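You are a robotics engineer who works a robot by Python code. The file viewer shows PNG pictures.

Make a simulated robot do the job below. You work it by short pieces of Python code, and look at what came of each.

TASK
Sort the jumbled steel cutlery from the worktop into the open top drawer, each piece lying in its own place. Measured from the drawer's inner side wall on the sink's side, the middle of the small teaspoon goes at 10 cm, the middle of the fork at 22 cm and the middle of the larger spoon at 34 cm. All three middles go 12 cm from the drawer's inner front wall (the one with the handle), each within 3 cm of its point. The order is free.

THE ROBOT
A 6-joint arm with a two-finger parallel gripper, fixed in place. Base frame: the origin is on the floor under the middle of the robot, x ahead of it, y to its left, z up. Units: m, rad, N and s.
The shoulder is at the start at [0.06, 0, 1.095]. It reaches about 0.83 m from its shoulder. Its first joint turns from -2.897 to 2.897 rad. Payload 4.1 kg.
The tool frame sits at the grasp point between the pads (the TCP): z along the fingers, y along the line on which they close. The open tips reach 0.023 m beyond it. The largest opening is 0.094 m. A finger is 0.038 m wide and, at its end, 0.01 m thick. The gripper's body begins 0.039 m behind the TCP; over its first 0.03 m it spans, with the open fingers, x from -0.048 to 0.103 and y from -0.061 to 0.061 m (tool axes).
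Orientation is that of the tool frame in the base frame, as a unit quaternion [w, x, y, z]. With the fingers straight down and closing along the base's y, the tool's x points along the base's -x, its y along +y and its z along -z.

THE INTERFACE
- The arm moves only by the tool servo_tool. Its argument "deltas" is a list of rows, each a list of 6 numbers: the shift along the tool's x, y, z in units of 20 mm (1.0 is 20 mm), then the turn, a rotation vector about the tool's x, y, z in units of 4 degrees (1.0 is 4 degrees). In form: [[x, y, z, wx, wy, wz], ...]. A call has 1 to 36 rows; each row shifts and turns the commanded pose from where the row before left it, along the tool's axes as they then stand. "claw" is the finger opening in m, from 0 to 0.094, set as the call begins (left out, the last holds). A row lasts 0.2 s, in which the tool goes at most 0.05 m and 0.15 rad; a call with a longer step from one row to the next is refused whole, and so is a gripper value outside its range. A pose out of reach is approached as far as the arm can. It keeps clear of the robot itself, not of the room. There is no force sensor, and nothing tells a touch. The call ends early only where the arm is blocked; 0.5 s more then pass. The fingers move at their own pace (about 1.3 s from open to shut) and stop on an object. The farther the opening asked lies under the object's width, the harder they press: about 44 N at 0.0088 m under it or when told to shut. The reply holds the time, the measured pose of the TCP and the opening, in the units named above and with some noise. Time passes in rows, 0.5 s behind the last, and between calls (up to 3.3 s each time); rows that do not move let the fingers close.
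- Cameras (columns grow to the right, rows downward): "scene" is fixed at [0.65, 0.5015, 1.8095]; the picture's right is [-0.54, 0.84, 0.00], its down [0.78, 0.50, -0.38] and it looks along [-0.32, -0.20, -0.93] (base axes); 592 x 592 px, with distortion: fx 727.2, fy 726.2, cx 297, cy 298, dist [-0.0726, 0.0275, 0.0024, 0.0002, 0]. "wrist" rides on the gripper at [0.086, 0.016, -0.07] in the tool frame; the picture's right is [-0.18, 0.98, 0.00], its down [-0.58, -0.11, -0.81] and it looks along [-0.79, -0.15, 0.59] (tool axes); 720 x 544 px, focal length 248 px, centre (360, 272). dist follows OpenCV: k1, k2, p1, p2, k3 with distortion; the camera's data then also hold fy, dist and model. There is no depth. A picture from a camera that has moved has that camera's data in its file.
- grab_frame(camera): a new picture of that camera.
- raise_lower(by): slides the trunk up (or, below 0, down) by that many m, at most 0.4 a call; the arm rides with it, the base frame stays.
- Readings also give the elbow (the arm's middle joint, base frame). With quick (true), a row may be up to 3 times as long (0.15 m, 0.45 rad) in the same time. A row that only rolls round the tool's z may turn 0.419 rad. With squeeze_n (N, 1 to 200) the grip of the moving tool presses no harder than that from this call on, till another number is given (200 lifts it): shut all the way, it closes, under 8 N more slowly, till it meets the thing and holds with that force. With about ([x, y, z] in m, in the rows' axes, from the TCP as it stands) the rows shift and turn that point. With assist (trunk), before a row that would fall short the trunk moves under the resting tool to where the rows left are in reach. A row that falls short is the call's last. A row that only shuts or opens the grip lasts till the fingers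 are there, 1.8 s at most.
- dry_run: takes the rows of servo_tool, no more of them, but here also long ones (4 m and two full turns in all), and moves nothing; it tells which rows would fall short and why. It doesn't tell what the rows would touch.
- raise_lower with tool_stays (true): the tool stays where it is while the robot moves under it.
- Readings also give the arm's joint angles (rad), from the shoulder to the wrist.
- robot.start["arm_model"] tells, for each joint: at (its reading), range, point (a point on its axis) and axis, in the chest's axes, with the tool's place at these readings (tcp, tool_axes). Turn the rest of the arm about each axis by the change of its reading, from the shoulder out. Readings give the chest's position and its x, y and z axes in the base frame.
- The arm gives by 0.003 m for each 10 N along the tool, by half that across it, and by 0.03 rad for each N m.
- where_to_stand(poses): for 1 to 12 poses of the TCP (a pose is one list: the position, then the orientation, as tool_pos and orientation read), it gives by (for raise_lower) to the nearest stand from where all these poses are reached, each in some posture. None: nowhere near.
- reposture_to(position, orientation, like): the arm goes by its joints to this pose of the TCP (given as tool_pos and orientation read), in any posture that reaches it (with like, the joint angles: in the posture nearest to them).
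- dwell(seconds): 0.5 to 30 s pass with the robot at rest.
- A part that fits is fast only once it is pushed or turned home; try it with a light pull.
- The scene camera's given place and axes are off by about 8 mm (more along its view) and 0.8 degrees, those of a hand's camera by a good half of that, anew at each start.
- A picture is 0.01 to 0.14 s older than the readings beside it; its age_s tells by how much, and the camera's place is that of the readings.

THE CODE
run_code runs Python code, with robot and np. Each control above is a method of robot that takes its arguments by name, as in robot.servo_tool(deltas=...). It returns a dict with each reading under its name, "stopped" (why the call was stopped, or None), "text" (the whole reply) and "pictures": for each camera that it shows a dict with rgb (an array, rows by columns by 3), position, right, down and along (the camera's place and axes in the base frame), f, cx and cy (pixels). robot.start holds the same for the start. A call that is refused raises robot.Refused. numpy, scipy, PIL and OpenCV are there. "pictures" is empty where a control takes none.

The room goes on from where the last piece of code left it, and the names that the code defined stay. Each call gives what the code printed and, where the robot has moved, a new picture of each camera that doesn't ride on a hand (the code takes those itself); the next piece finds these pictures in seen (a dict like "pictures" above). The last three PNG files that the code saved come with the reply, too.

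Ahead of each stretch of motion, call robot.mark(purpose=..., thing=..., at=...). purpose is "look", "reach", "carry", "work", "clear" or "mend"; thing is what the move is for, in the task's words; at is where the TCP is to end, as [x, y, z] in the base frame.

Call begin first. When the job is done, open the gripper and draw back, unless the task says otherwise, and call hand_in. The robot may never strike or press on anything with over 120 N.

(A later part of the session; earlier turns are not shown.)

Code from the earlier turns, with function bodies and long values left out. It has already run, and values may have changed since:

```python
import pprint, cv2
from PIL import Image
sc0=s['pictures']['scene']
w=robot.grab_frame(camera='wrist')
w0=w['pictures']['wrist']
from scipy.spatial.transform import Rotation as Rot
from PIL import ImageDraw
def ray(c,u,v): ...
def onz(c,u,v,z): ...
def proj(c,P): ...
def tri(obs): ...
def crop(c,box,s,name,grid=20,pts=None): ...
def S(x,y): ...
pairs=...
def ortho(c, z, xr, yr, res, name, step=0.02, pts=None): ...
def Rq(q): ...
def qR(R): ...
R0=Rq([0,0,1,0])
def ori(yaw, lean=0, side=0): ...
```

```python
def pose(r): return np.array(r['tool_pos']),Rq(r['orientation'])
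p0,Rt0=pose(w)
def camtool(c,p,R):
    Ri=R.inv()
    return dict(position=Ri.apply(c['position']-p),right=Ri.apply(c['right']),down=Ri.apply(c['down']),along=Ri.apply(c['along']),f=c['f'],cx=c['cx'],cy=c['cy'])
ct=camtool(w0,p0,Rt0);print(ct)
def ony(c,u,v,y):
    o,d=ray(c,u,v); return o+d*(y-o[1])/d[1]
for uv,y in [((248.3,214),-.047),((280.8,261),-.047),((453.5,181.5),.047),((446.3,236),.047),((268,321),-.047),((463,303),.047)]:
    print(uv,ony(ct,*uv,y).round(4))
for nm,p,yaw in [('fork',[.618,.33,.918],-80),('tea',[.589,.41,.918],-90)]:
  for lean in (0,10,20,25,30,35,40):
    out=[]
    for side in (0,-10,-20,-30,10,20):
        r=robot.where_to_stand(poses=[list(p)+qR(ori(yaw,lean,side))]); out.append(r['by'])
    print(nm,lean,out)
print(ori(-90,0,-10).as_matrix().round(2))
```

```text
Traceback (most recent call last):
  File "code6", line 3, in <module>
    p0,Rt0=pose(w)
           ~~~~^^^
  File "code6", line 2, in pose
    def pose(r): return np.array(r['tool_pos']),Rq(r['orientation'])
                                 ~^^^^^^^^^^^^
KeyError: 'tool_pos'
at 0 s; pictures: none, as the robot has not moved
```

```python
p0,Rt0=pose(robot.start)
def camtool(c,p,R):
    Ri=R.inv()
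    return dict(position=Ri.apply(c['position']-p),right=Ri.apply(c['right']),down=Ri.apply(c['down']),along=Ri.apply(c['along']),f=c['f'],cx=c['cx'],cy=c['cy'])
ct=camtool(w0,p0,Rt0);print(ct)
def ony(c,u,v,y):
    o,d=ray(c,u,v); return o+d*(y-o[1])/d[1]
for uv,y in [((248.3,214),-.047),((280.8,261),-.047),((453.5,181.5),.047),((446.3,236),.047),((268,321),-.047),((463,303),.047)]:
    print(uv,ony(ct,*uv,y).round(4))
for nm,p,yaw in [('fork',[.618,.33,.918],-80),('tea',[.589,.41,.918],-90)]:
  for lean in (0,10,20,25,30,35,40):
    out=[]
    for side in (0,-10,-20,-30,10,20):
        r=robot.where_to_stand(poses=[list(p)+qR(ori(yaw,lean,side))]); out.append(r['by'])
    print(nm,lean,out)
print(ori(-90,0,-10).as_matrix().round(2))
```

```text
{'position': array([ 0.08612737,  0.01366675, -0.06947263]), 'right': array([-0.18223404,  0.98316347,  0.00246596]), 'down': array([-0.58161422, -0.10572417, -0.80651422]), 'along': array([-0.7927972 , -0.14839721,  0.5911028 ]), 'f': 248.2, 'cx': 360.0, 'cy': 272.0}
(248.3, 214) [ 0.0245 -0.047   0.0139]
(280.8, 261) [-0.0079 -0.047   0.0136]
(453.5, 181.5) [0.003  0.047  0.0439]
(446.3, 236) [-0.0371  0.047   0.0437]
(268, 321) [-0.0094 -0.047  -0.0205]
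(463, 303) [-0.0412  0.047  -0.003 ]
fork 0 [None, 0.0, 0.0, 0.0, None, None]
fork 10 [None, 0.0, 0.0, 0.0, None, None]
fork 20 [None, 0.0, 0.0, 0.0, None, None]
fork 25 [None, 0.0, 0.0, 0.0, None, None]
fork 30 [None, 0.0, 0.0, 0.0, None, None]
fork 35 [None, 0.0, 0.0, 0.0, None, None]
fork 40 [0.0, 0.0, 0.0, 0.0, None, None]
tea 0 [None, None, None, 0.0, None, None]
tea 10 [None, None, 0.0, 0.0, None, None]
tea 20 [None, 0.0, 0.0, 0.0, None, None]
tea 25 [None, 0.0, 0.0, 0.0, None, None]
tea 30 [0.0, 0.0, 0.0, 0.0, None, None]
tea 35 [0.0, 0.0, 0.0, 0.0, None, None]
tea 40 [0.0, 0.0, 0.0, 0.0, None, None]
[[-0.    0.98  0.17]
 [ 1.    0.    0.  ]
 [-0.    0.17 -0.98]]
at 0 s; pictures: scene
```

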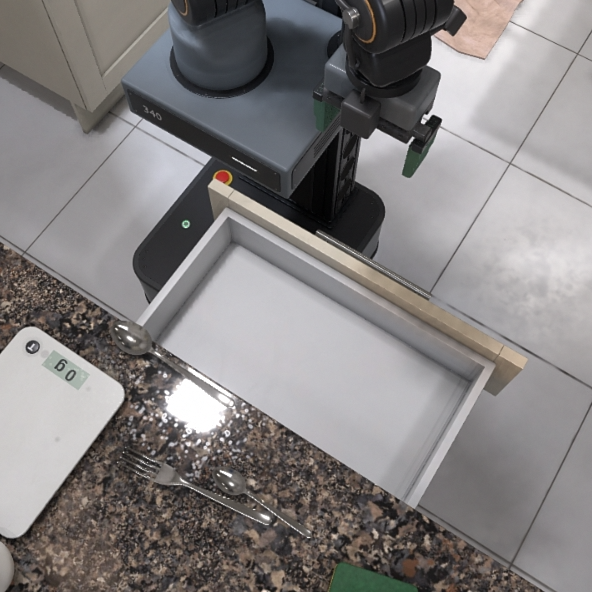

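```python
def rows_between(poses):
    rows=[]
    for (pa,Ra),(pb,Rb) in zip(poses[:-1],poses[1:]):
        rows.append(list(Ra.inv().apply(np.array(pb)-pa)/0.02)+list((Ra.inv()*Rb).as_rotvec(degrees=True)/4))
    return [[float(x) for x in r] for r in rows]
def dry(seq,start=None):
    st=start or (pc,Rc)
    return robot.dry_run(deltas=rows_between([st]+[(np.array(p,float),R) for p,R in seq]))
pc=np.array([0.222,0.3305,1.182]);Rc=R0
r=dry([([.618,.33,.96],ori(-80,10)),([.618,.33,.918],ori(-80,10))]);print(r)
r=dry([([.618,.33,.96],ori(-80,10,-10)),([.618,.33,.918],ori(-80,10,-10))]);print(r)
for nm,p,yaw in [('fork',[.618,.33,.918],-80),('tea',[.589,.41,.918],-90)]:
  for lean,side in [(0,0),(10,0),(15,0),(20,0),(25,0),(0,-5),(10,-5),(15,-5),(20,-5),(10,-10),(15,-10)]:
    o=ori(yaw,lean,side); W=np.array(p)-o.apply([0,0,.177])
    r=dry([(np.array(p)+[-.05,0,.05],o),(p,o)])
    print(nm,lean,side,round(np.linalg.norm(W-[.06,0,1.095]),4),r['text'][:200].replace('\n',' | '))
```

```text
{'stopped': None, 'text': 'every row is in reach', 'every row is in reach': '', 'pictures': {}}
{'stopped': None, 'text': 'every row is in reach', 'every row is in reach': '', 'pictures': {}}
fork 0 0 0.6483 every row is in reach
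fork 10 0 0.6381 every row is in reach
fork 15 0 0.6336 every row is in reach
fork 20 0 0.6296 every row is in reach
fork 25 0 0.6261 every row is in reach
fork 0 -5 0.6339 every row is in reach
fork 10 -5 0.6235 every row is in reach
fork 15 -5 0.6189 every row is in reach
fork 20 -5 0.6148 every row is in reach
fork 10 -10 0.6091 every row is in reach
fork 15 -10 0.6045 every row is in reach
tea 0 0 0.6693 would fall short: row 2 (row 2: the arm is stretched; short by 0.027 m and 0.0 rad; no clear posture reaches the last pose from here; it does with the tool turned by [0.367, -0.367, 0.0] rad about the
tea 10 0 0.6509 every row is in reach
tea 15 0 0.6423 every row is in reach
tea 20 0 0.6341 every row is in reach
tea 25 0 0.6265 every row is in reach
tea 0 -5 0.6572 would fall short: row 2 (row 2: the arm is stretched; short by 0.005 m and 0.0 rad; no clear posture reaches the last pose from here; it does with the tool turned by [0.524, 0.0, 0.052] rad about the 
tea 10 -5 0.6385 every row is in reach
tea 15 -5 0.6297 every row is in reach
tea 20 -5 0.6214 every row is in reach
tea 10 -10 0.6265 every row is in reach
tea 15 -10 0.6176 every row is in reach
at 0 s; pictures: scene
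```

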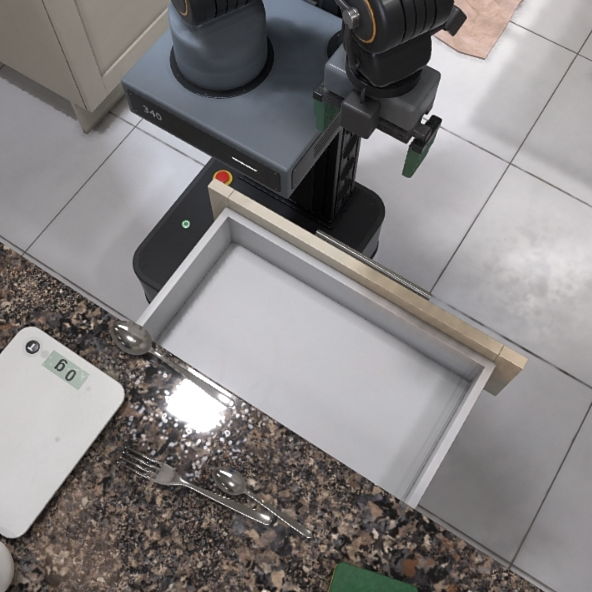

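```python
from scipy.spatial.transform import Slerp
from scipy.interpolate import PchipInterpolator
def plan(wps,vmax=0.035,wmax=0.13,blend=0.03,start=None,ramp=3):
    """smooth path through (pos,Rot) waypoints with rounded corners and eased ends"""
    P=[np.array((start or (pc,Rc))[0],float)]+[np.array(p,float) for p,R in wps]
    Rs=[(start or (pc,Rc))[1]]+[R for p,R in wps]
    T=[0]
    for i in range(len(P)-1):
        T.append(T[-1]+max(np.linalg.norm(P[i+1]-P[i])/vmax,(Rs[i].inv()*Rs[i+1]).magnitude()/wmax,1e-3))
    T=np.array(T);P=np.array(P)
    rv=np.array([(Rs[0].inv()*R).as_rotvec() for R in Rs])
    sl=Slerp(T,Rot.concatenate(Rs))
    tb=blend/vmax
    def at(t):
        h=min(tb,t,T[-1]-t)
        ts=np.clip(t+np.linspace(-h,h,9),0,T[-1])
        return np.array([np.interp(ts,T,P[:,k]).mean() for k in range(3)]), sl(ts).mean()
    n=int(np.ceil(T[-1]+ramp-1)); n=max(n,2)
    v=np.array([min(1,(i+1)/ramp,(n-i)/ramp) for i in range(n)]); s=np.concatenate([[0],np.cumsum(v)])/v.sum()*T[-1]
    poses=[at(min(t,T[-1])) for t in s]; poses[0]=(P[0],Rs[0]); poses[-1]=(P[-1],Rs[-1])
    return poses
LOG=[]
def go(wps,claw=None,hold=0,check=True,**kw):
    global pc,Rc,last
    ex={k:kw.pop(k) for k in ('squeeze_n',) if k in kw}
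    poses=plan(wps,**kw); rows=rows_between(poses)+[[0.]*6]*hold
    assert len(rows)<=36,len(rows)
    if check:
        d=robot.dry_run(deltas=rows)
        assert d['text'].startswith('every row'),d['text']
    a=dict(deltas=rows,**ex)
    if claw is not None:a['claw']=claw
    last=robot.servo_tool(**a); pc,Rc=poses[-1]
    p,R=pose(last)
    print('rows',len(rows),'stopped',last['stopped'],'t',last['t'],'pos',p,'err',(p-pc).round(4),'rot err deg',(Rc.inv()*R).as_rotvec(degrees=True).round(2),'w',last['width'],'q',last['joint angles'],'chest',last['chest position'])
    return last
W={'w0':w0}
def wr(name,s=2):
    c=robot.grab_frame(camera='wrist')['pictures']['wrist']; W[name]=c
    Image.fromarray(c['rgb']).resize((720*s,544*s),Image.BICUBIC).save(name+'.png'); return c
robot.mark(purpose='reach',thing='larger spoon',at=[0.506,0.207,0.918])
go([([0.49,0.215,1.04],ori(-90)),([0.503,0.207,0.995],ori(-90))],claw=0.035)
print(last['text'])
c=wr('w1');print(c['position'],camtool(c,pc,Rc))
```

```text
rows 16 stopped None t 3.6 pos [0.502  0.2076 0.9948] err [-0.001   0.0006 -0.0002] rot err deg [ 0.32  0.   -0.16] w 0.0344 q [-0.436, 0.555, 0.0, 1.644, 0.003, 0.948, 2.005] chest [-0.0005, 0.0, 1.0948]
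t: 3.6
tool_pos: [0.502, 0.2076, 0.9948]
orientation: [-0.002, 0.706, 0.708, -0.002]
width: 0.0344
joint angles: [-0.436, 0.555, 0.0, 1.644, 0.003, 0.948, 2.005]
elbow: [0.2372, 0.0826, 1.3412]
joints allow a turn about the tool's z of: [0.873, -4.887]
trunk travel left (down, up): [-0.525, 0.065]
chest position: [-0.0005, 0.0, 1.0948]
chest axes: [[1.0, 0.0, -0.0002], [0.0, 1.0, -0.0002], [0.0002, 0.0002, 1.0]]
[0.5199 0.294  1.0649] {'position': array([ 0.087 ,  0.0169, -0.0699]), 'right': array([-0.1835,  0.983 ,  0.0073]), 'down': array([-0.5819, -0.1026, -0.8068]), 'along': array([-0.7923, -0.1523,  0.5908]), 'f': 248.2, 'cx': 360.0, 'cy': 272.0}
at 4 s; pictures: scene, w1.png
```

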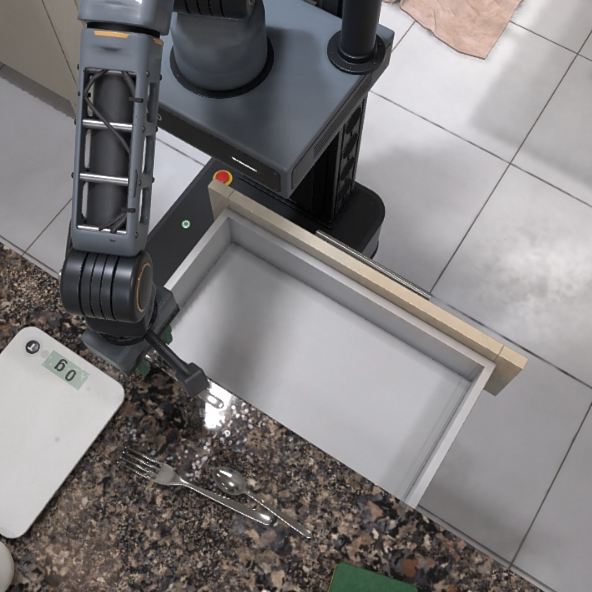

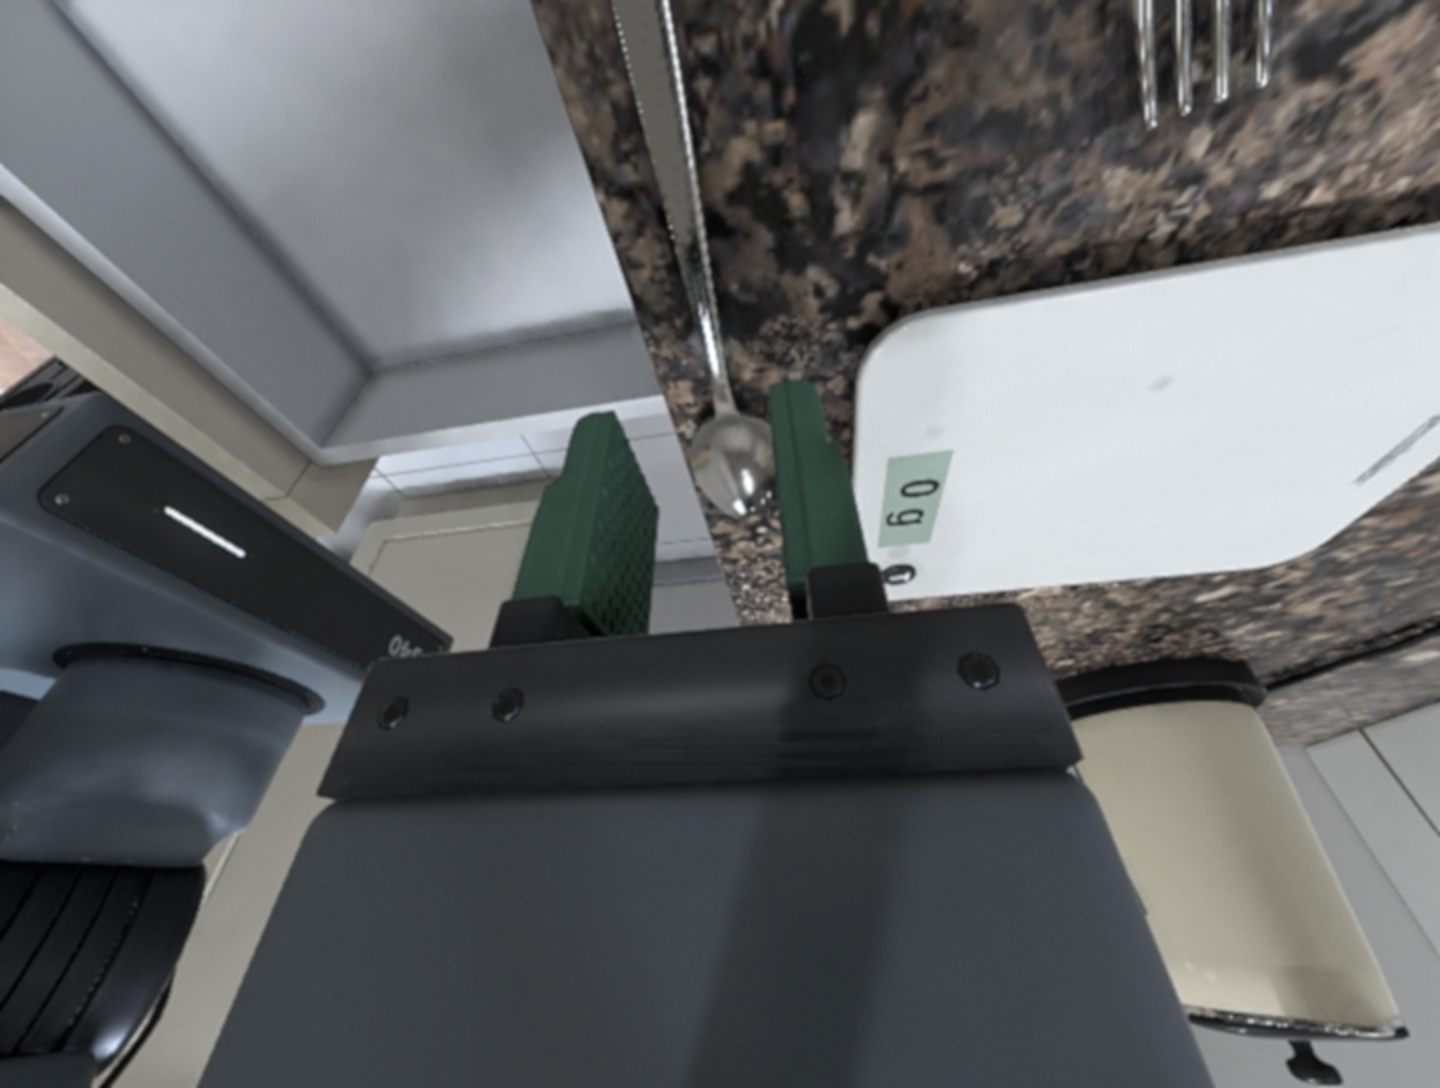

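```python
w1=W['w1']; sc1=seen['scene']
crop(w1,(240,170,490,330),6,'a.png',10)
crop(w1,(60,130,260,290),7,'b.png',10)
A=ortho(sc0,0.893,(0.48,0.70),(0.10,0.32),0.0003,None);B=ortho(w1,0.893,(0.48,0.70),(0.10,0.32),0.0003,None)
im=Image.new('RGB',(A.width*2,A.height));im.paste(A,(0,0));im.paste(B,(A.width,0));im.save('c.png')
```

```text
at 4 s; pictures: a.png, b.png, c.png
```

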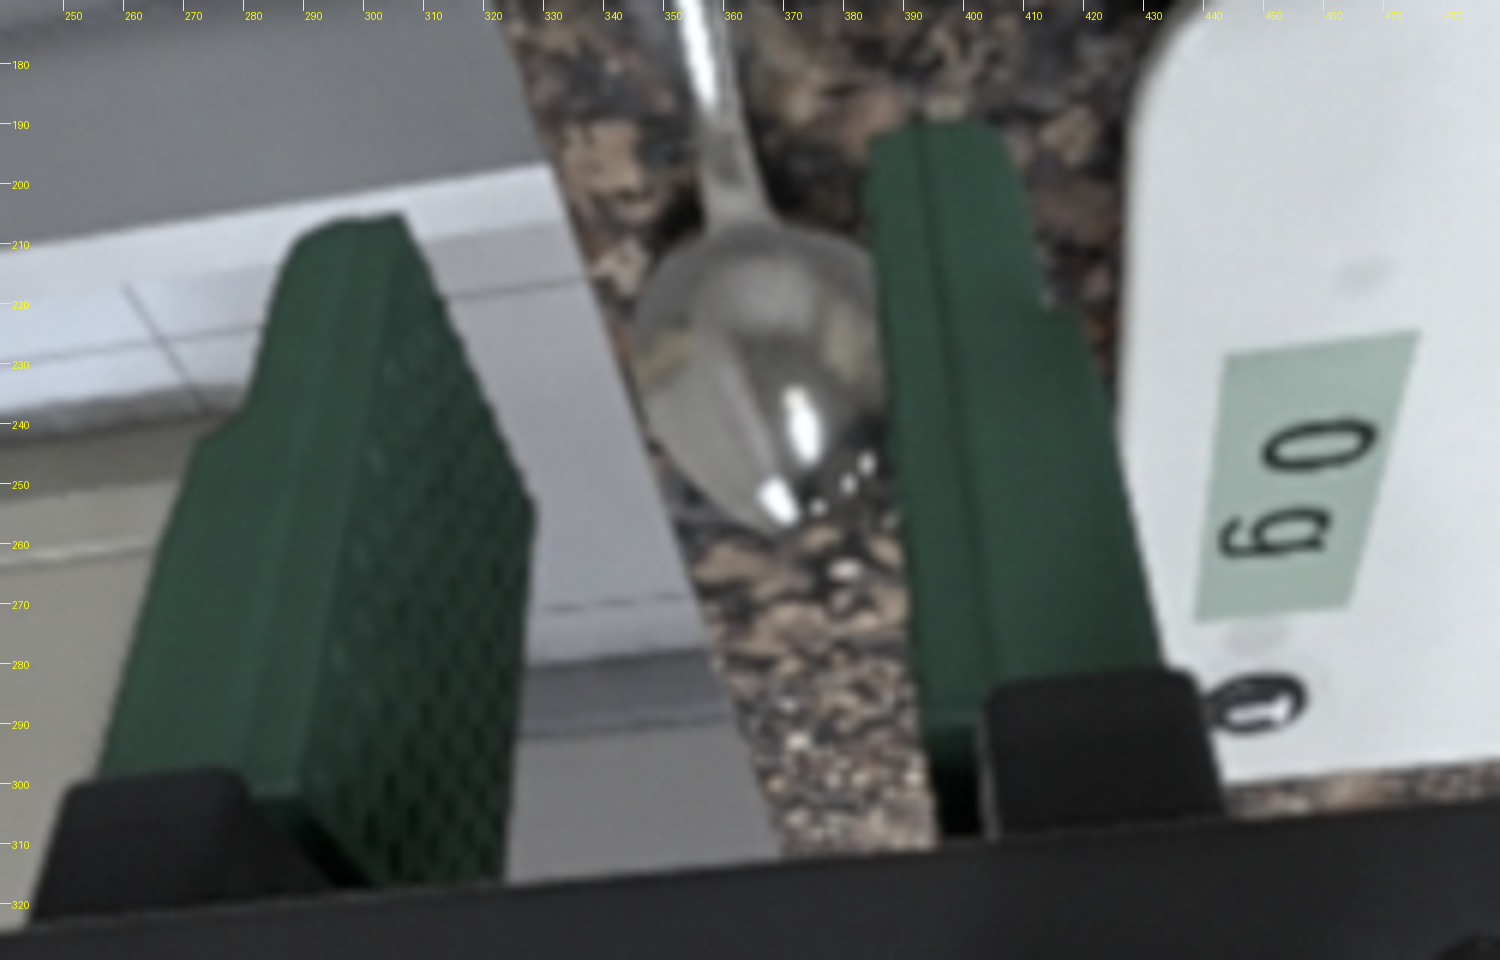

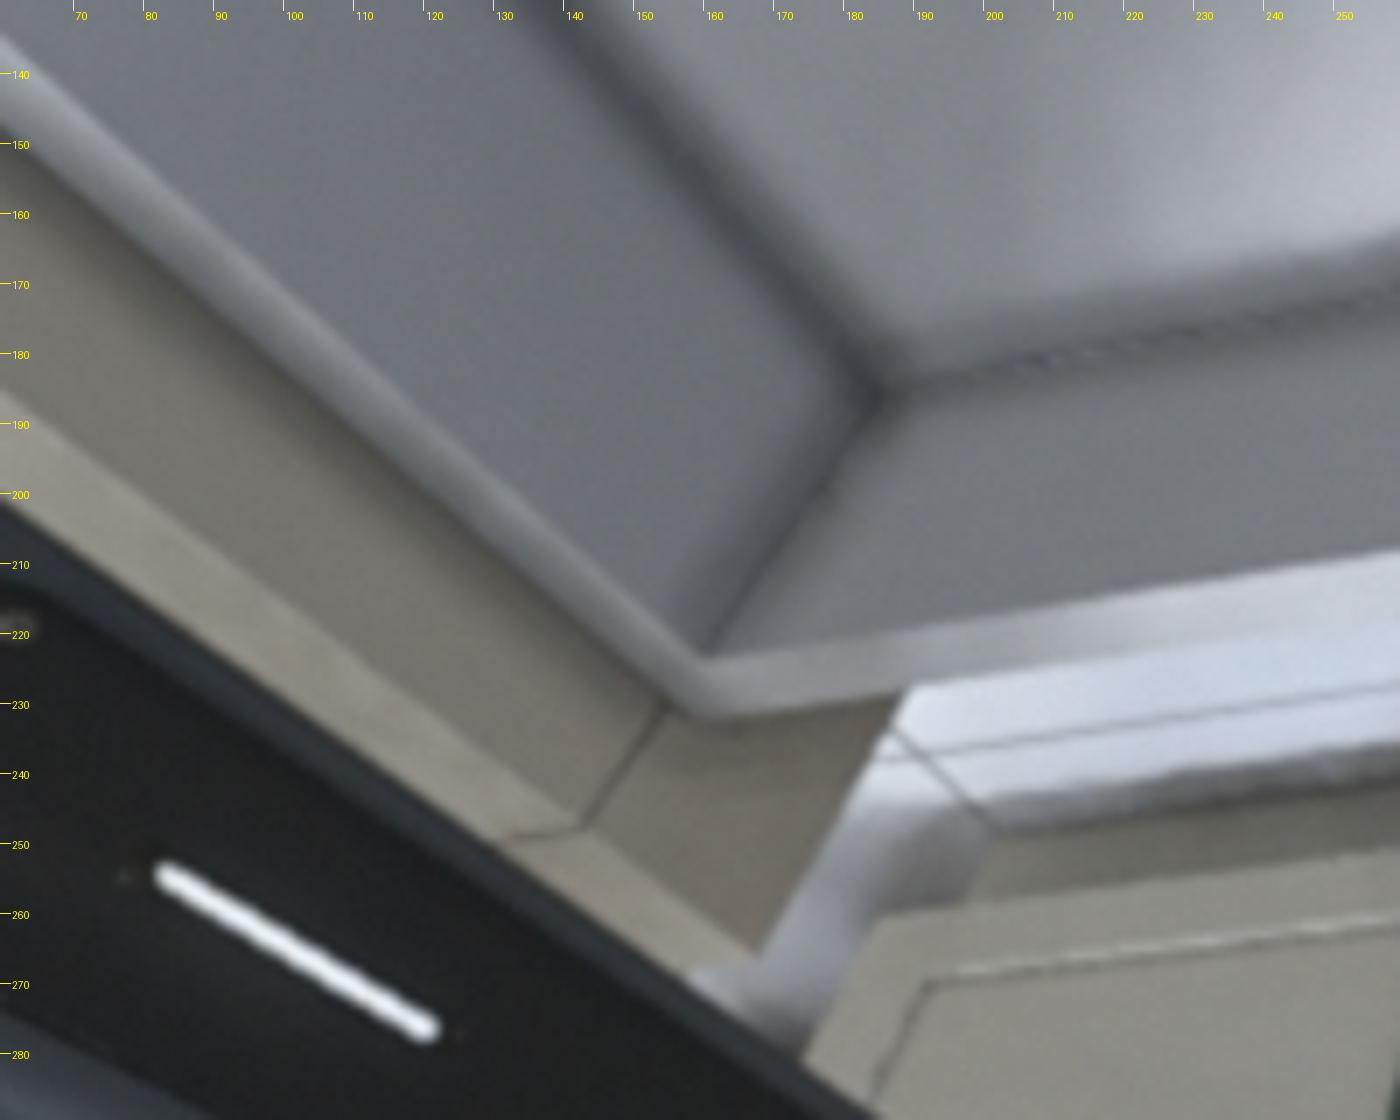

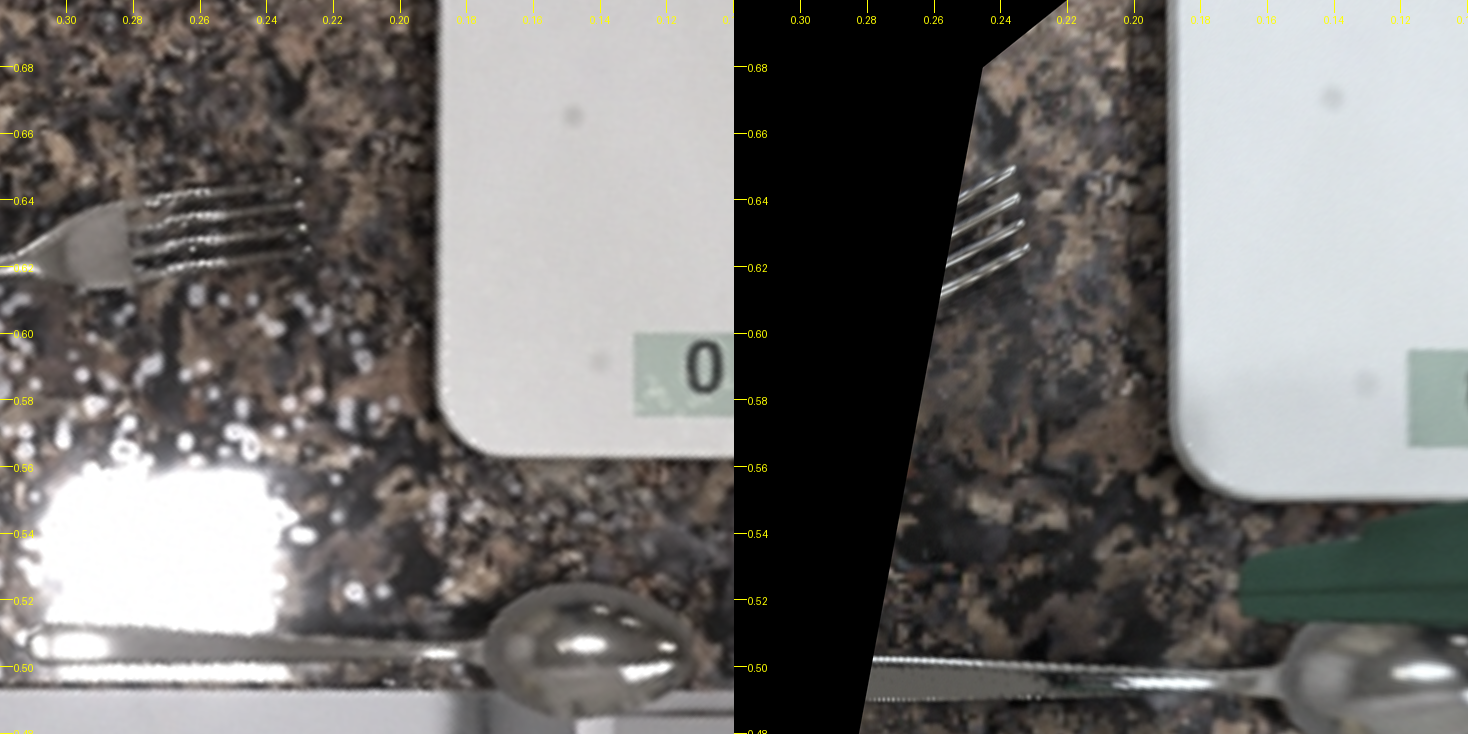

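```python
from scipy.optimize import least_squares
def cR(c): 
    M=np.stack([c['right'],c['down'],c['along']],1);U,_,V=np.linalg.svd(M);return U@V
HE_t=np.array([0.0862,0.0161,-0.07]);HE_R=cR(dict(right=np.array([-0.1842,0.9829,0.0]),down=np.array([-0.5813,-0.109,-0.8063]),along=np.array([-0.7925,-0.1486,0.5914])))
def toolof(c):
    R=cR(c)@HE_R.T; return c['position']-R@HE_t,Rot.from_matrix(R)
def adj(c,d):
    R=cR(c);c2=dict(c);c2['position']=c['position']+R@d[:3];R2=R@Rot.from_rotvec(d[3:]).as_matrix()
    c2['right'],c2['down'],c2['along']=R2.T;return c2
CT=dict(position=HE_t,right=HE_R[:,0],down=HE_R[:,1],along=HE_R[:,2],f=248.2,cx=360.,cy=272.)
CAL=dict(s=np.zeros(6),h=np.zeros(6),per={},zt=0.893)
W['s0']=sc0;W['s1']=sc1
def C(n):
    if n[0]=='s':return adj(W[n],CAL['s'])
    return adj(W[n],CAL['h']+CAL['per'].get(n,np.zeros(6)))
PTS={k:[('s0',*a),('w0',*b)] for k,(a,b) in pairs.items() if k not in('bigtip','bigend','forktip','teatip')}
PTS['front_R_outer'][0]=('s0',213.6,177.8);PTS['front_R_inner'][0]=('s0',207.3,185.6);PTS['seam_R_outer'][0]=('s0',233.8,189);PTS['seam_R_inner'][0]=('s0',227.6,197.3)
PTS['box_R_in'][0]=('s0',227.8,216.2);PTS['box_L_in'][0]=('s0',484.3,366.2);PTS['seam_L_inner'][0]=('s0',498.5,354.5);PTS['front_L_inner'][0]=('s0',522.5,368.5)
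PTS['front_R_inner'].append(('w1',168,266.3));PTS['seam_R_inner'].append(('w1',142.6,247.6));PTS['box_R_in'].append(('w1',160.3,223.5))
PTS['floor_R']=[('s0',230.8,241.5),('w1',185,186.3)]
PTS['disp1'].append(('w1',438.5,273.2));PTS['disp2'].append(('w1',443.6,228.6));PTS['disp3'].append(('w1',476.3,224.3));PTS['disp4'].append(('w1',464.2,270.6))
PTS['spot']=[('s0',*S(143.5,1098.5)),('w1',580.3,191.3),('w0',326,292.5)]
# finger pad tip corners: (u,v, x sign, y)
FING=[(248.3,214,1,-.047),(280.8,261,-1,-.047),(453.5,181.5,1,.047),(446.3,236,-1,.047),(306.3,205,1,-.0175),(328.8,254,-1,-.0175),(384.5,192.3,1,.0175)]
GR=[]
def match(na,nb,xr,yr,res=0.0006,half=14,srch=25,step=0.014,thr=0.7,z=None,excl=None):
    z=z or CAL['zt'];ca,cb=C(na),C(nb)
    def o(c):
        xs=np.arange(xr[1],xr[0],-res); ys=np.arange(yr[1],yr[0],-res);Y,X=np.meshgrid(ys,xs)
        P=np.stack([X.ravel(),Y.ravel(),np.full(X.size,z)],1)
        uv=proj(c,P).reshape(X.shape+(2,)).astype(np.float32)
        g=cv2.remap(cv2.cvtColor(c['rgb'],cv2.COLOR_RGB2GRAY).astype(np.float32),uv[...,0],uv[...,1],cv2.INTER_CUBIC,borderValue=-1000)
        g=cv2.GaussianBlur(g,(0,0),1.0);return g
    A,B=o(ca),o(cb);out=[];st=int(step/res)
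    for i in range(half,A.shape[0]-half,st):
        for j in range(half,A.shape[1]-half,st):
            T=A[i-half:i+half+1,j-half:j+half+1]
            if T.min()<0 or T.max()>190 or T.std()<7:continue
            P=np.array([xr[1]-i*res,yr[1]-j*res,z])
            if excl and excl(P):continue
            i0,j0=max(0,i-half-srch),max(0,j-half-srch);Sx=B[i0:i+half+srch+1,j0:j+half+srch+1]
            r=cv2.matchTemplate(Sx,T,cv2.TM_CCOEFF_NORMED);a,b=np.unravel_index(r.argmax(),r.shape)
            if r[a,b]<thr or a in(0,r.shape[0]-1) or b in (0,r.shape[1]-1):continue
            if Sx[a:a+2*half+1,b:b+2*half+1].min()<0: continue
            da=.5*(r[a-1,b]-r[a+1,b])/(r[a-1,b]-2*r[a,b]+r[a+1,b]);db=.5*(r[a,b-1]-r[a,b+1])/(r[a,b-1]-2*r[a,b]+r[a,b+1])
            Q=np.array([xr[1]-(i0+a+da+half)*res,yr[1]-(j0+b+db+half)*res,z])
            out.append(((na,*proj(ca,P)[0]),(nb,*proj(cb,Q)[0]),P,Q-P,r[a,b]))
    return out
def BA(verbose=True):
    names=sorted({o[0] for v in PTS.values() for o in v}|{o[0] for g in GR for o in g[:2]});wn=[n for n in names if n[0]=='w']
    keys=list(PTS)
    X0=np.concatenate([CAL['s'],CAL['h'],[CAL['zt'],.017,.023,0]]+[CAL['per'].get(n,np.zeros(6)) for n in wn]+[tri([(C(n),u,v) for n,u,v in PTS[k]])[0] for k in keys])
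    grp={}
    for g in GR: grp.setdefault((g[0][0],g[1][0]),[]).append((g[0][1:],g[1][1:]))
    def nrm(c,uv):
        uv=np.array(uv,float)
        if 'dist' in c:
            K=np.array([[c['f'],0,c['cx']],[0,c['fy'],c['cy']],[0,0,1]]);p=cv2.undistortPoints(uv[None],K,np.array(c['dist'],float)).reshape(-1,2)
        else:p=(uv-[c['cx'],c['cy']])/c['f']
        return np.c_[p,np.ones(len(p))]
    grp={k:(nrm(W[k[0]],[a for a,b in v]),nrm(W[k[1]],[b for a,b in v])) for k,v in grp.items()}
    def f(X,parts=False):
        s,h=X[:6],X[6:12];zt,fx,fz,fy=X[12:16];per={n:X[16+6*i:22+6*i] for i,n in enumerate(wn)};P=X[16+6*len(wn):].reshape(-1,3)
        cs={n:adj(W[n],s if n[0]=='s' else h+per[n]) for n in names}
        r={'prior':np.r_[s/np.array([.005,.005,.009,.008,.008,.008]),h/np.array([.003,.003,.005,.005,.005,.005]),(fx-.018)/.002,(fz-.023)/.0005,fy/.0005]}
        r['per']=np.concatenate([per[n]/np.array([.0004]*3+[.0015]*3) for n in wn])
        for k,p in zip(keys,P): r[k]=np.concatenate([(proj(cs[n],p)[0]-[u,v])/.6 for n,u,v in PTS[k]])
        ct=adj(CT,h);r['fing']=np.concatenate([(proj(ct,[sx*fx,y+np.sign(y)*fy,fz])[0]-[u,v])/.8 for u,v,sx,y in FING])
        for (a,b),(na,nb) in grp.items():
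            def hit(c,nn): d=nn@np.stack([c['right'],c['down'],c['along']]);return c['position']+d*((zt-c['position'][2])/d[:,2])[:,None]
            r['g'+a+b]=((hit(cs[a],na)-hit(cs[b],nb))[:,:2]/(.0008 if 's' in a+b else .0004)).ravel()
        return r if parts else np.concatenate(list(r.values()))
    sol=least_squares(f,X0,loss='soft_l1',x_scale=.001,f_scale=1.5);X=sol.x
    sd=np.sqrt(np.diag(np.linalg.pinv(sol.jac.T@sol.jac)))
    CAL.update(s=X[:6],h=X[6:12],zt=X[12],fing=X[13:16],per={n:X[16+6*i:22+6*i] for i,n in enumerate(wn)},P=dict(zip(keys,X[16+6*len(wn):].reshape(-1,3))))
    if verbose:
        print('scene',X[:6].round(4),'\nhand',X[6:12].round(4),sd[6:12].round(4),'\nzt,fing',X[12:16].round(4),sd[12:16].round(4),'cam in tool',adj(CT,X[6:12])['position'].round(4))
        for k,v in f(X,True).items():print(k,len(v),'rms %.2f'%np.sqrt((v**2).mean()),CAL['P'][k].round(4) if k in CAL['P'] else '')
BA()
m=match('w1','s0',(0.49,0.72),(0.17,0.29),thr=0.6,srch=12)
for x in m:print(x[2].round(3),(x[3]*1000).round(1),round(x[4],2))
```

```text
scene [ 0.0035 -0.0019  0.0142  0.0068  0.0079 -0.0017] 
hand [ 0.0032 -0.0005 -0.0003 -0.0015  0.0027  0.0064] [0.0004 0.0006 0.0011 0.0027 0.0025 0.0034] 
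zt,fing [9.12e-01 1.76e-02 2.30e-02 4.00e-04] [0.     0.0003 0.0005 0.0003] cam in tool [ 0.0861  0.0194 -0.0698]
prior 15 rms 0.76 
per 12 rms 0.15 
front_R_outer 4 rms 0.13 [0.2212 0.093  0.8731]
front_R_inner 6 rms 0.27 [0.2375 0.0929 0.8736]
front_L_inner 4 rms 0.12 [0.2385 0.6085 0.8722]
seam_R_outer 4 rms 0.00 [0.221  0.1291 0.8736]
seam_R_inner 6 rms 0.29 [0.2373 0.1292 0.8737]
seam_L_inner 4 rms 0.22 [0.2383 0.5724 0.8722]
box_R_in 6 rms 0.24 [0.2506 0.1362 0.8431]
box_L_in 4 rms 0.46 [0.2518 0.5649 0.8421]
disp1 6 rms 0.33 [0.5612 0.0925 0.9266]
disp2 6 rms 0.54 [0.5612 0.1502 0.9259]
disp3 6 rms 0.51 [0.5849 0.1509 0.9261]
disp4 6 rms 0.52 [0.5853 0.0908 0.9257]
floor_R 4 rms 0.02 [0.2593 0.1418 0.7803]
spot 6 rms 0.43 [0.6476 0.1675 0.9247]
fing 14 rms 0.91 
[0.67  0.213 0.912] [ 4.7 -1.4  0. ] 0.98
[0.656 0.24  0.912] [ 4.4 -0.9  0. ] 0.99
[0.656 0.226 0.912] [ 4.5 -1.4  0. ] 0.97
[0.656 0.213 0.912] [ 4.3 -1.3  0. ] 0.98
[0.643 0.24  0.912] [ 4.4 -0.7  0. ] 0.89
[0.643 0.226 0.912] [ 4.  -1.3  0. ] 0.98
[0.643 0.213 0.912] [ 4.  -1.3  0. ] 0.96
[0.629 0.24  0.912] [ 4.9 -0.3  0. ] 0.63
[0.629 0.226 0.912] [ 3.8 -1.2  0. ] 0.97
[0.629 0.213 0.912] [ 3.8 -1.3  0. ] 0.96
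[0.615 0.226 0.912] [ 3.6 -1.1  0. ] 0.99
[0.615 0.213 0.912] [ 3.6 -1.1  0. ] 0.97
[0.601 0.24  0.912] [ 3.6 -1.3  0. ] 0.68
[0.601 0.226 0.912] [ 3.2 -1.4  0. ] 0.79
[0.601 0.213 0.912] [ 3.3 -1.1  0. ] 0.94
[0.587 0.213 0.912] [ 2.9 -1.3  0. ] 0.94
[0.574 0.254 0.912] [ 2.5 -0.4  0. ] 0.72
[0.574 0.24  0.912] [ 2.8 -1.   0. ] 0.72
[0.574 0.213 0.912] [ 2.6 -1.2  0. ] 0.88
[0.56  0.24  0.912] [ 2.6 -0.7  0. ] 0.61
[0.56  0.213 0.912] [ 2. -1.  0.] 0.68
[0.546 0.24  0.912] [ 1.9 -0.5  0. ] 0.69
[0.546 0.226 0.912] [ 2.  -1.3  0. ] 0.76
[0.546 0.213 0.912] [ 2.1 -1.2  0. ] 0.96
[0.532 0.213 0.912] [ 1.7 -0.9  0. ] 0.91
[0.532 0.199 0.912] [ 1.6 -1.7  0. ] 0.61
[0.518 0.213 0.912] [ 2.2 -1.7  0. ] 0.89
[0.518 0.199 0.912] [ 1.3 -1.3  0. ] 0.9
[0.518 0.185 0.912] [ 1.4 -1.7  0. ] 0.94
at 4 s; pictures: none, as the robot has not moved
```

```python
GR=[x for x in m if x[4]>.85]
BA()
def ex0(P): # cutlery, scale, glare
    x,y=P[:2]
    return (y<.21 and x>.54) or (x<.535 and y<.33) or (.57<x<.66 and .22<y<.5) or (x<.57 and .22<y<.32)
m2=match('w0','s0',(0.49,0.72),(0.17,0.75),res=0.0015,half=10,thr=0.6,srch=6,step=.02,excl=ex0)
for x in m2:print(x[2].round(3),(x[3]*1000).round(1),round(x[4],2))
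```

```text
scene [ 0.0039 -0.0039  0.0169  0.0056  0.0075 -0.0041] 
hand [ 0.0033 -0.0005 -0.0001 -0.0018  0.0025  0.0057] [0.0004 0.0006 0.0011 0.0027 0.0025 0.0032] 
zt,fing [9.079e-01 1.760e-02 2.300e-02 4.000e-04] [0.0013 0.0003 0.0005 0.0003] cam in tool [ 0.086   0.0194 -0.0696]
prior 15 rms 0.81 
per 12 rms 0.19 
front_R_outer 4 rms 0.15 [0.2215 0.0931 0.8735]
front_R_inner 6 rms 0.27 [0.2378 0.093  0.874 ]
front_L_inner 4 rms 0.09 [0.238  0.6069 0.8741]
seam_R_outer 4 rms 0.08 [0.2213 0.1292 0.874 ]
seam_R_inner 6 rms 0.25 [0.2376 0.1293 0.874 ]
seam_L_inner 4 rms 0.25 [0.2378 0.571  0.8741]
box_R_in 6 rms 0.26 [0.2509 0.1363 0.8435]
box_L_in 4 rms 0.43 [0.2512 0.5637 0.8441]
disp1 6 rms 0.20 [0.5607 0.0935 0.9273]
disp2 6 rms 0.72 [0.5607 0.1511 0.9269]
disp3 6 rms 0.54 [0.5842 0.1519 0.9271]
disp4 6 rms 0.39 [0.5846 0.0919 0.9265]
floor_R 4 rms 0.00 [0.2593 0.1418 0.7805]
spot 6 rms 0.41 [0.6464 0.1684 0.9257]
fing 14 rms 0.94 
gw1s0 38 rms 0.25 
[0.705 0.286 0.908] [-0.8  0.3  0. ] 0.82
[0.705 0.247 0.908] [-1.7  0.3  0. ] 0.83
[0.705 0.228 0.908] [-2.2 -0.1  0. ] 0.81
[0.686 0.384 0.908] [-2.9  0.1  0. ] 0.85
[0.686 0.364 0.908] [-0.  -0.1  0. ] 0.87
[0.686 0.345 0.908] [-1.  0.  0.] 0.88
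[0.686 0.326 0.908] [-1.2 -0.1  0. ] 0.86
[0.686 0.306 0.908] [-1.2 -0.1  0. ] 0.8
[0.686 0.286 0.908] [-0.9  0.3  0. ] 0.8
[0.686 0.267 0.908] [-0.6 -0.7  0. ] 0.76
[0.686 0.247 0.908] [-0.7 -0.3  0. ] 0.87
[0.686 0.228 0.908] [-0.8 -0.1  0. ] 0.88
[0.666 0.403 0.908] [-1.  0.  0.] 0.86
[0.666 0.384 0.908] [-1.2  0.1  0. ] 0.86
[0.666 0.364 0.908] [-0.9 -0.1  0. ] 0.81
[0.666 0.345 0.908] [-0.6 -0.6  0. ] 0.88
[0.666 0.326 0.908] [-0.9 -0.2  0. ] 0.88
[0.666 0.306 0.908] [-1.5  0.   0. ] 0.75
[0.666 0.286 0.908] [-1.6  0.1  0. ] 0.75
[0.666 0.267 0.908] [-1.2 -0.1  0. ] 0.76
[0.666 0.228 0.908] [ 0.6 -0.6  0. ] 0.74
[0.568 0.326 0.908] [-1.   1.2  0. ] 0.67
[0.549 0.442 0.908] [ 0.4 -0.8  0. ] 0.75
[0.549 0.423 0.908] [-0.6 -0.5  0. ] 0.91
[0.53  0.618 0.908] [-0.3 -0.8  0. ] 0.95
[0.53  0.598 0.908] [-0.6 -0.9  0. ] 0.92
[0.53  0.423 0.908] [-0.8 -0.1  0. ] 0.88
[0.53  0.403 0.908] [-1.  -0.1  0. ] 0.86
[0.53  0.384 0.908] [-1.7 -0.1  0. ] 0.72
[0.51  0.657 0.908] [-1.6 -1.2  0. ] 0.84
[0.51  0.638 0.908] [-0.6 -0.6  0. ] 0.92
[0.51  0.618 0.908] [-0.6 -0.6  0. ] 0.95
[0.51  0.598 0.908] [-0.5 -0.4  0. ] 0.96
[0.51  0.579 0.908] [-0.7 -1.2  0. ] 0.63
[0.51  0.442 0.908] [-0.8 -0.7  0. ] 0.63
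[0.51  0.423 0.908] [-0.8  0.   0. ] 0.9
[0.51  0.403 0.908] [-1.3 -0.2  0. ] 0.84
[0.51  0.384 0.908] [-1.6 -0.1  0. ] 0.89
at 4 s; pictures: none, as the robot has not moved
```

```python
GR+=[x for x in m2 if x[4]>.85]
del PTS['floor_R']
BA()
zt=CAL['zt']
A=ortho(C('s0'),zt+.006,(0.46,0.54),(0.10,0.36),0.0002,None,step=.01);B=ortho(C('w1'),zt+.006,(0.46,0.54),(0.10,0.36),0.0002,None,step=.01)
im=Image.new('RGB',(A.width,A.height*2));im.paste(A,(0,0));im.paste(B,(0,A.height));im.save('c.png')
print(tri([(C('s0'),110.5,325),(C('w0'),286.5,254),(C('w1'),370,258)]))
print(tri([(C('s0'),233.5,404.5),(C('w0'),378.5,238.5)]))
print(tri([(C('s0'),149,349),(C('w0'),314,253),(C('w1'),362.5,206)]))
print(tri([(C('s0'),120.5,454),(C('w1'),602,53)]))
```

```text
scene [ 0.0037 -0.004   0.0168  0.0056  0.0076 -0.0047] 
hand [ 0.0033 -0.0005 -0.0002 -0.0016  0.0025  0.0055] [0.0004 0.0005 0.001  0.0018 0.0025 0.0024] 
zt,fing [9.083e-01 1.760e-02 2.300e-02 4.000e-04] [0.0012 0.0003 0.0005 0.0003] cam in tool [ 0.086   0.0194 -0.0697]
prior 15 rms 0.81 
per 12 rms 0.20 
front_R_outer 4 rms 0.13 [0.2214 0.0929 0.8733]
front_R_inner 6 rms 0.27 [0.2377 0.0929 0.8739]
front_L_inner 4 rms 0.02 [0.2377 0.6068 0.8741]
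seam_R_outer 4 rms 0.06 [0.2211 0.129  0.8739]
seam_R_inner 6 rms 0.26 [0.2374 0.1292 0.874 ]
seam_L_inner 4 rms 0.20 [0.2376 0.5709 0.8741]
box_R_in 6 rms 0.24 [0.2507 0.1361 0.8434]
box_L_in 4 rms 0.49 [0.251  0.5636 0.8441]
disp1 6 rms 0.25 [0.5608 0.0935 0.9273]
disp2 6 rms 0.73 [0.5608 0.1511 0.9269]
disp3 6 rms 0.60 [0.5843 0.152  0.9272]
disp4 6 rms 0.32 [0.5847 0.0919 0.9265]
spot 6 rms 0.50 [0.6464 0.1685 0.9258]
fing 14 rms 0.94 
gw1s0 38 rms 0.24 
gw0s0 38 rms 0.36 
(array([0.49628814, 0.1273795 , 0.92058801]), [0.0029304521655741807, 0.004025807004423986, 0.006523213720404691])
(array([0.49220393, 0.3204166 , 0.91075711]), [0.0007139951744669578, 0.0007139951744668875])
(array([0.49817884, 0.18804393, 0.92437957]), [0.006081752812601609, 0.002465439396839202, 0.007826365952700327])
(array([0.61828629, 0.24479393, 0.92764763]), [0.00023632865384031905, 0.00023632865384030254])
at 4 s; pictures: c.png
```

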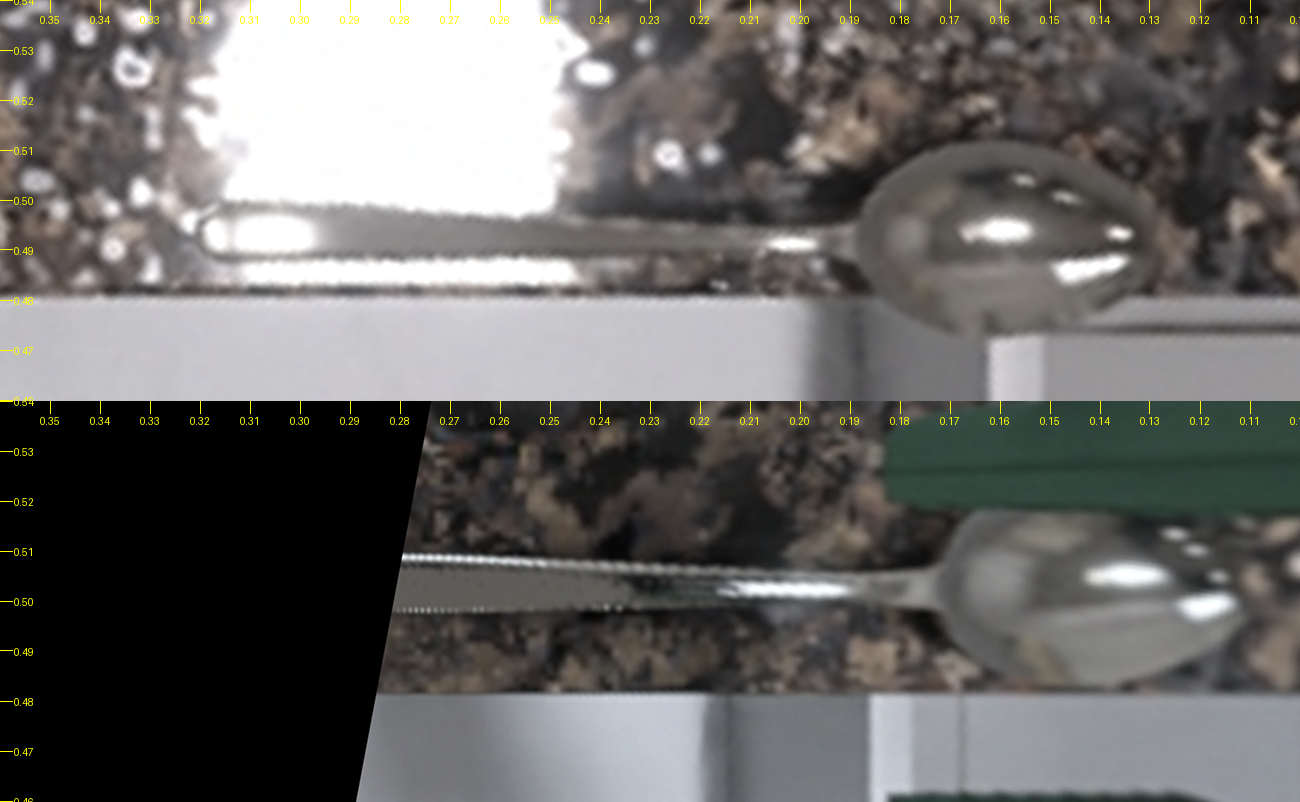

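```python
W['s2']=robot.grab_frame(camera='scene')['pictures']['scene']
ims=[ortho(C(n),zt+.004,(0.46,0.66),(0.10,0.52),0.0004,None,step=.02) for n in('s0','s1','s2')]
im=Image.new('RGB',(ims[0].width,ims[0].height*3))
for i,a in enumerate(ims):im.paste(a,(0,i*a.height))
im.save('c.png')
c=wr('w1b');print(c['position'],np.abs(c['rgb'].astype(int)-w1['rgb']).mean())
```

```text
[0.5199 0.2941 1.0646] 6.5543751702069715
at 4 s; pictures: c.png, w1b.png
```

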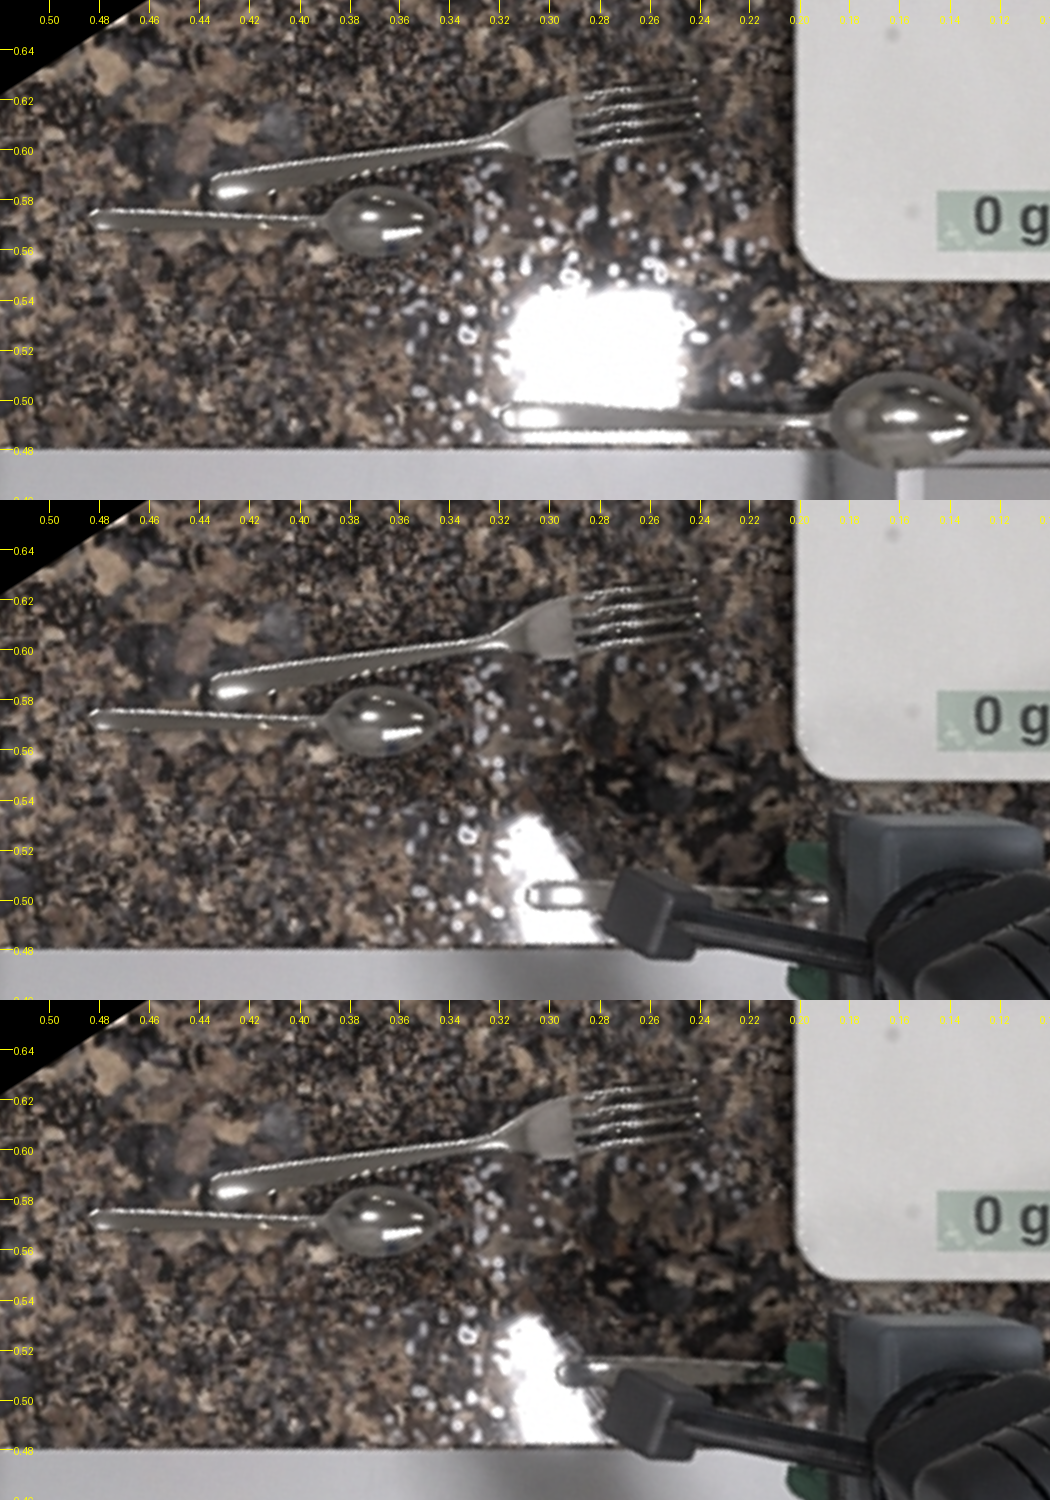

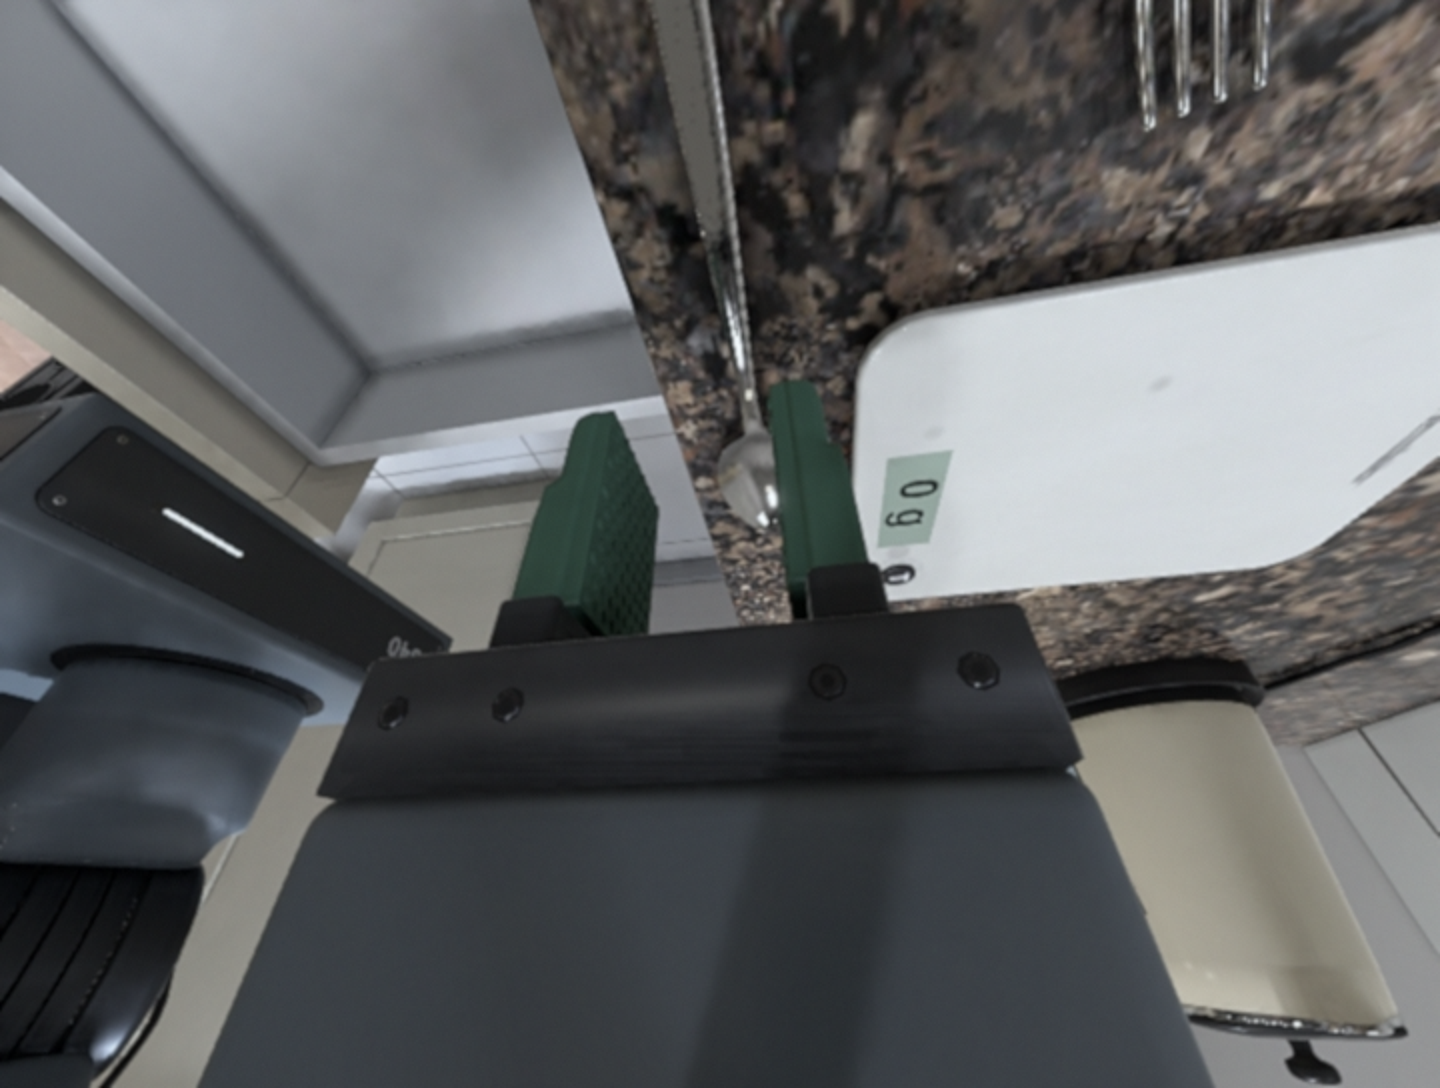

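```python
r=robot.dwell(seconds=0.5);print(r['t'],r['tool_pos'])
W['s3']=robot.grab_frame(camera='scene')['pictures']['scene']
c=robot.grab_frame(camera='wrist')['pictures']['wrist'];W['w1c']=c;print(c['position'])
ims=[ortho(C(n),zt+.006,(0.47,0.55),(0.07,0.35),0.0002,None,step=.01) for n in('s2','s3','w1b','w1c')]
im=Image.new('RGB',(ims[0].width,ims[0].height*4))
for i,a in enumerate(ims):im.paste(a,(0,i*a.height))
im.save('c.png')
```

```text
4.4 [0.502, 0.2077, 0.9947]
[0.5198 0.2941 1.0648]
at 4 s; pictures: scene, c.png
```

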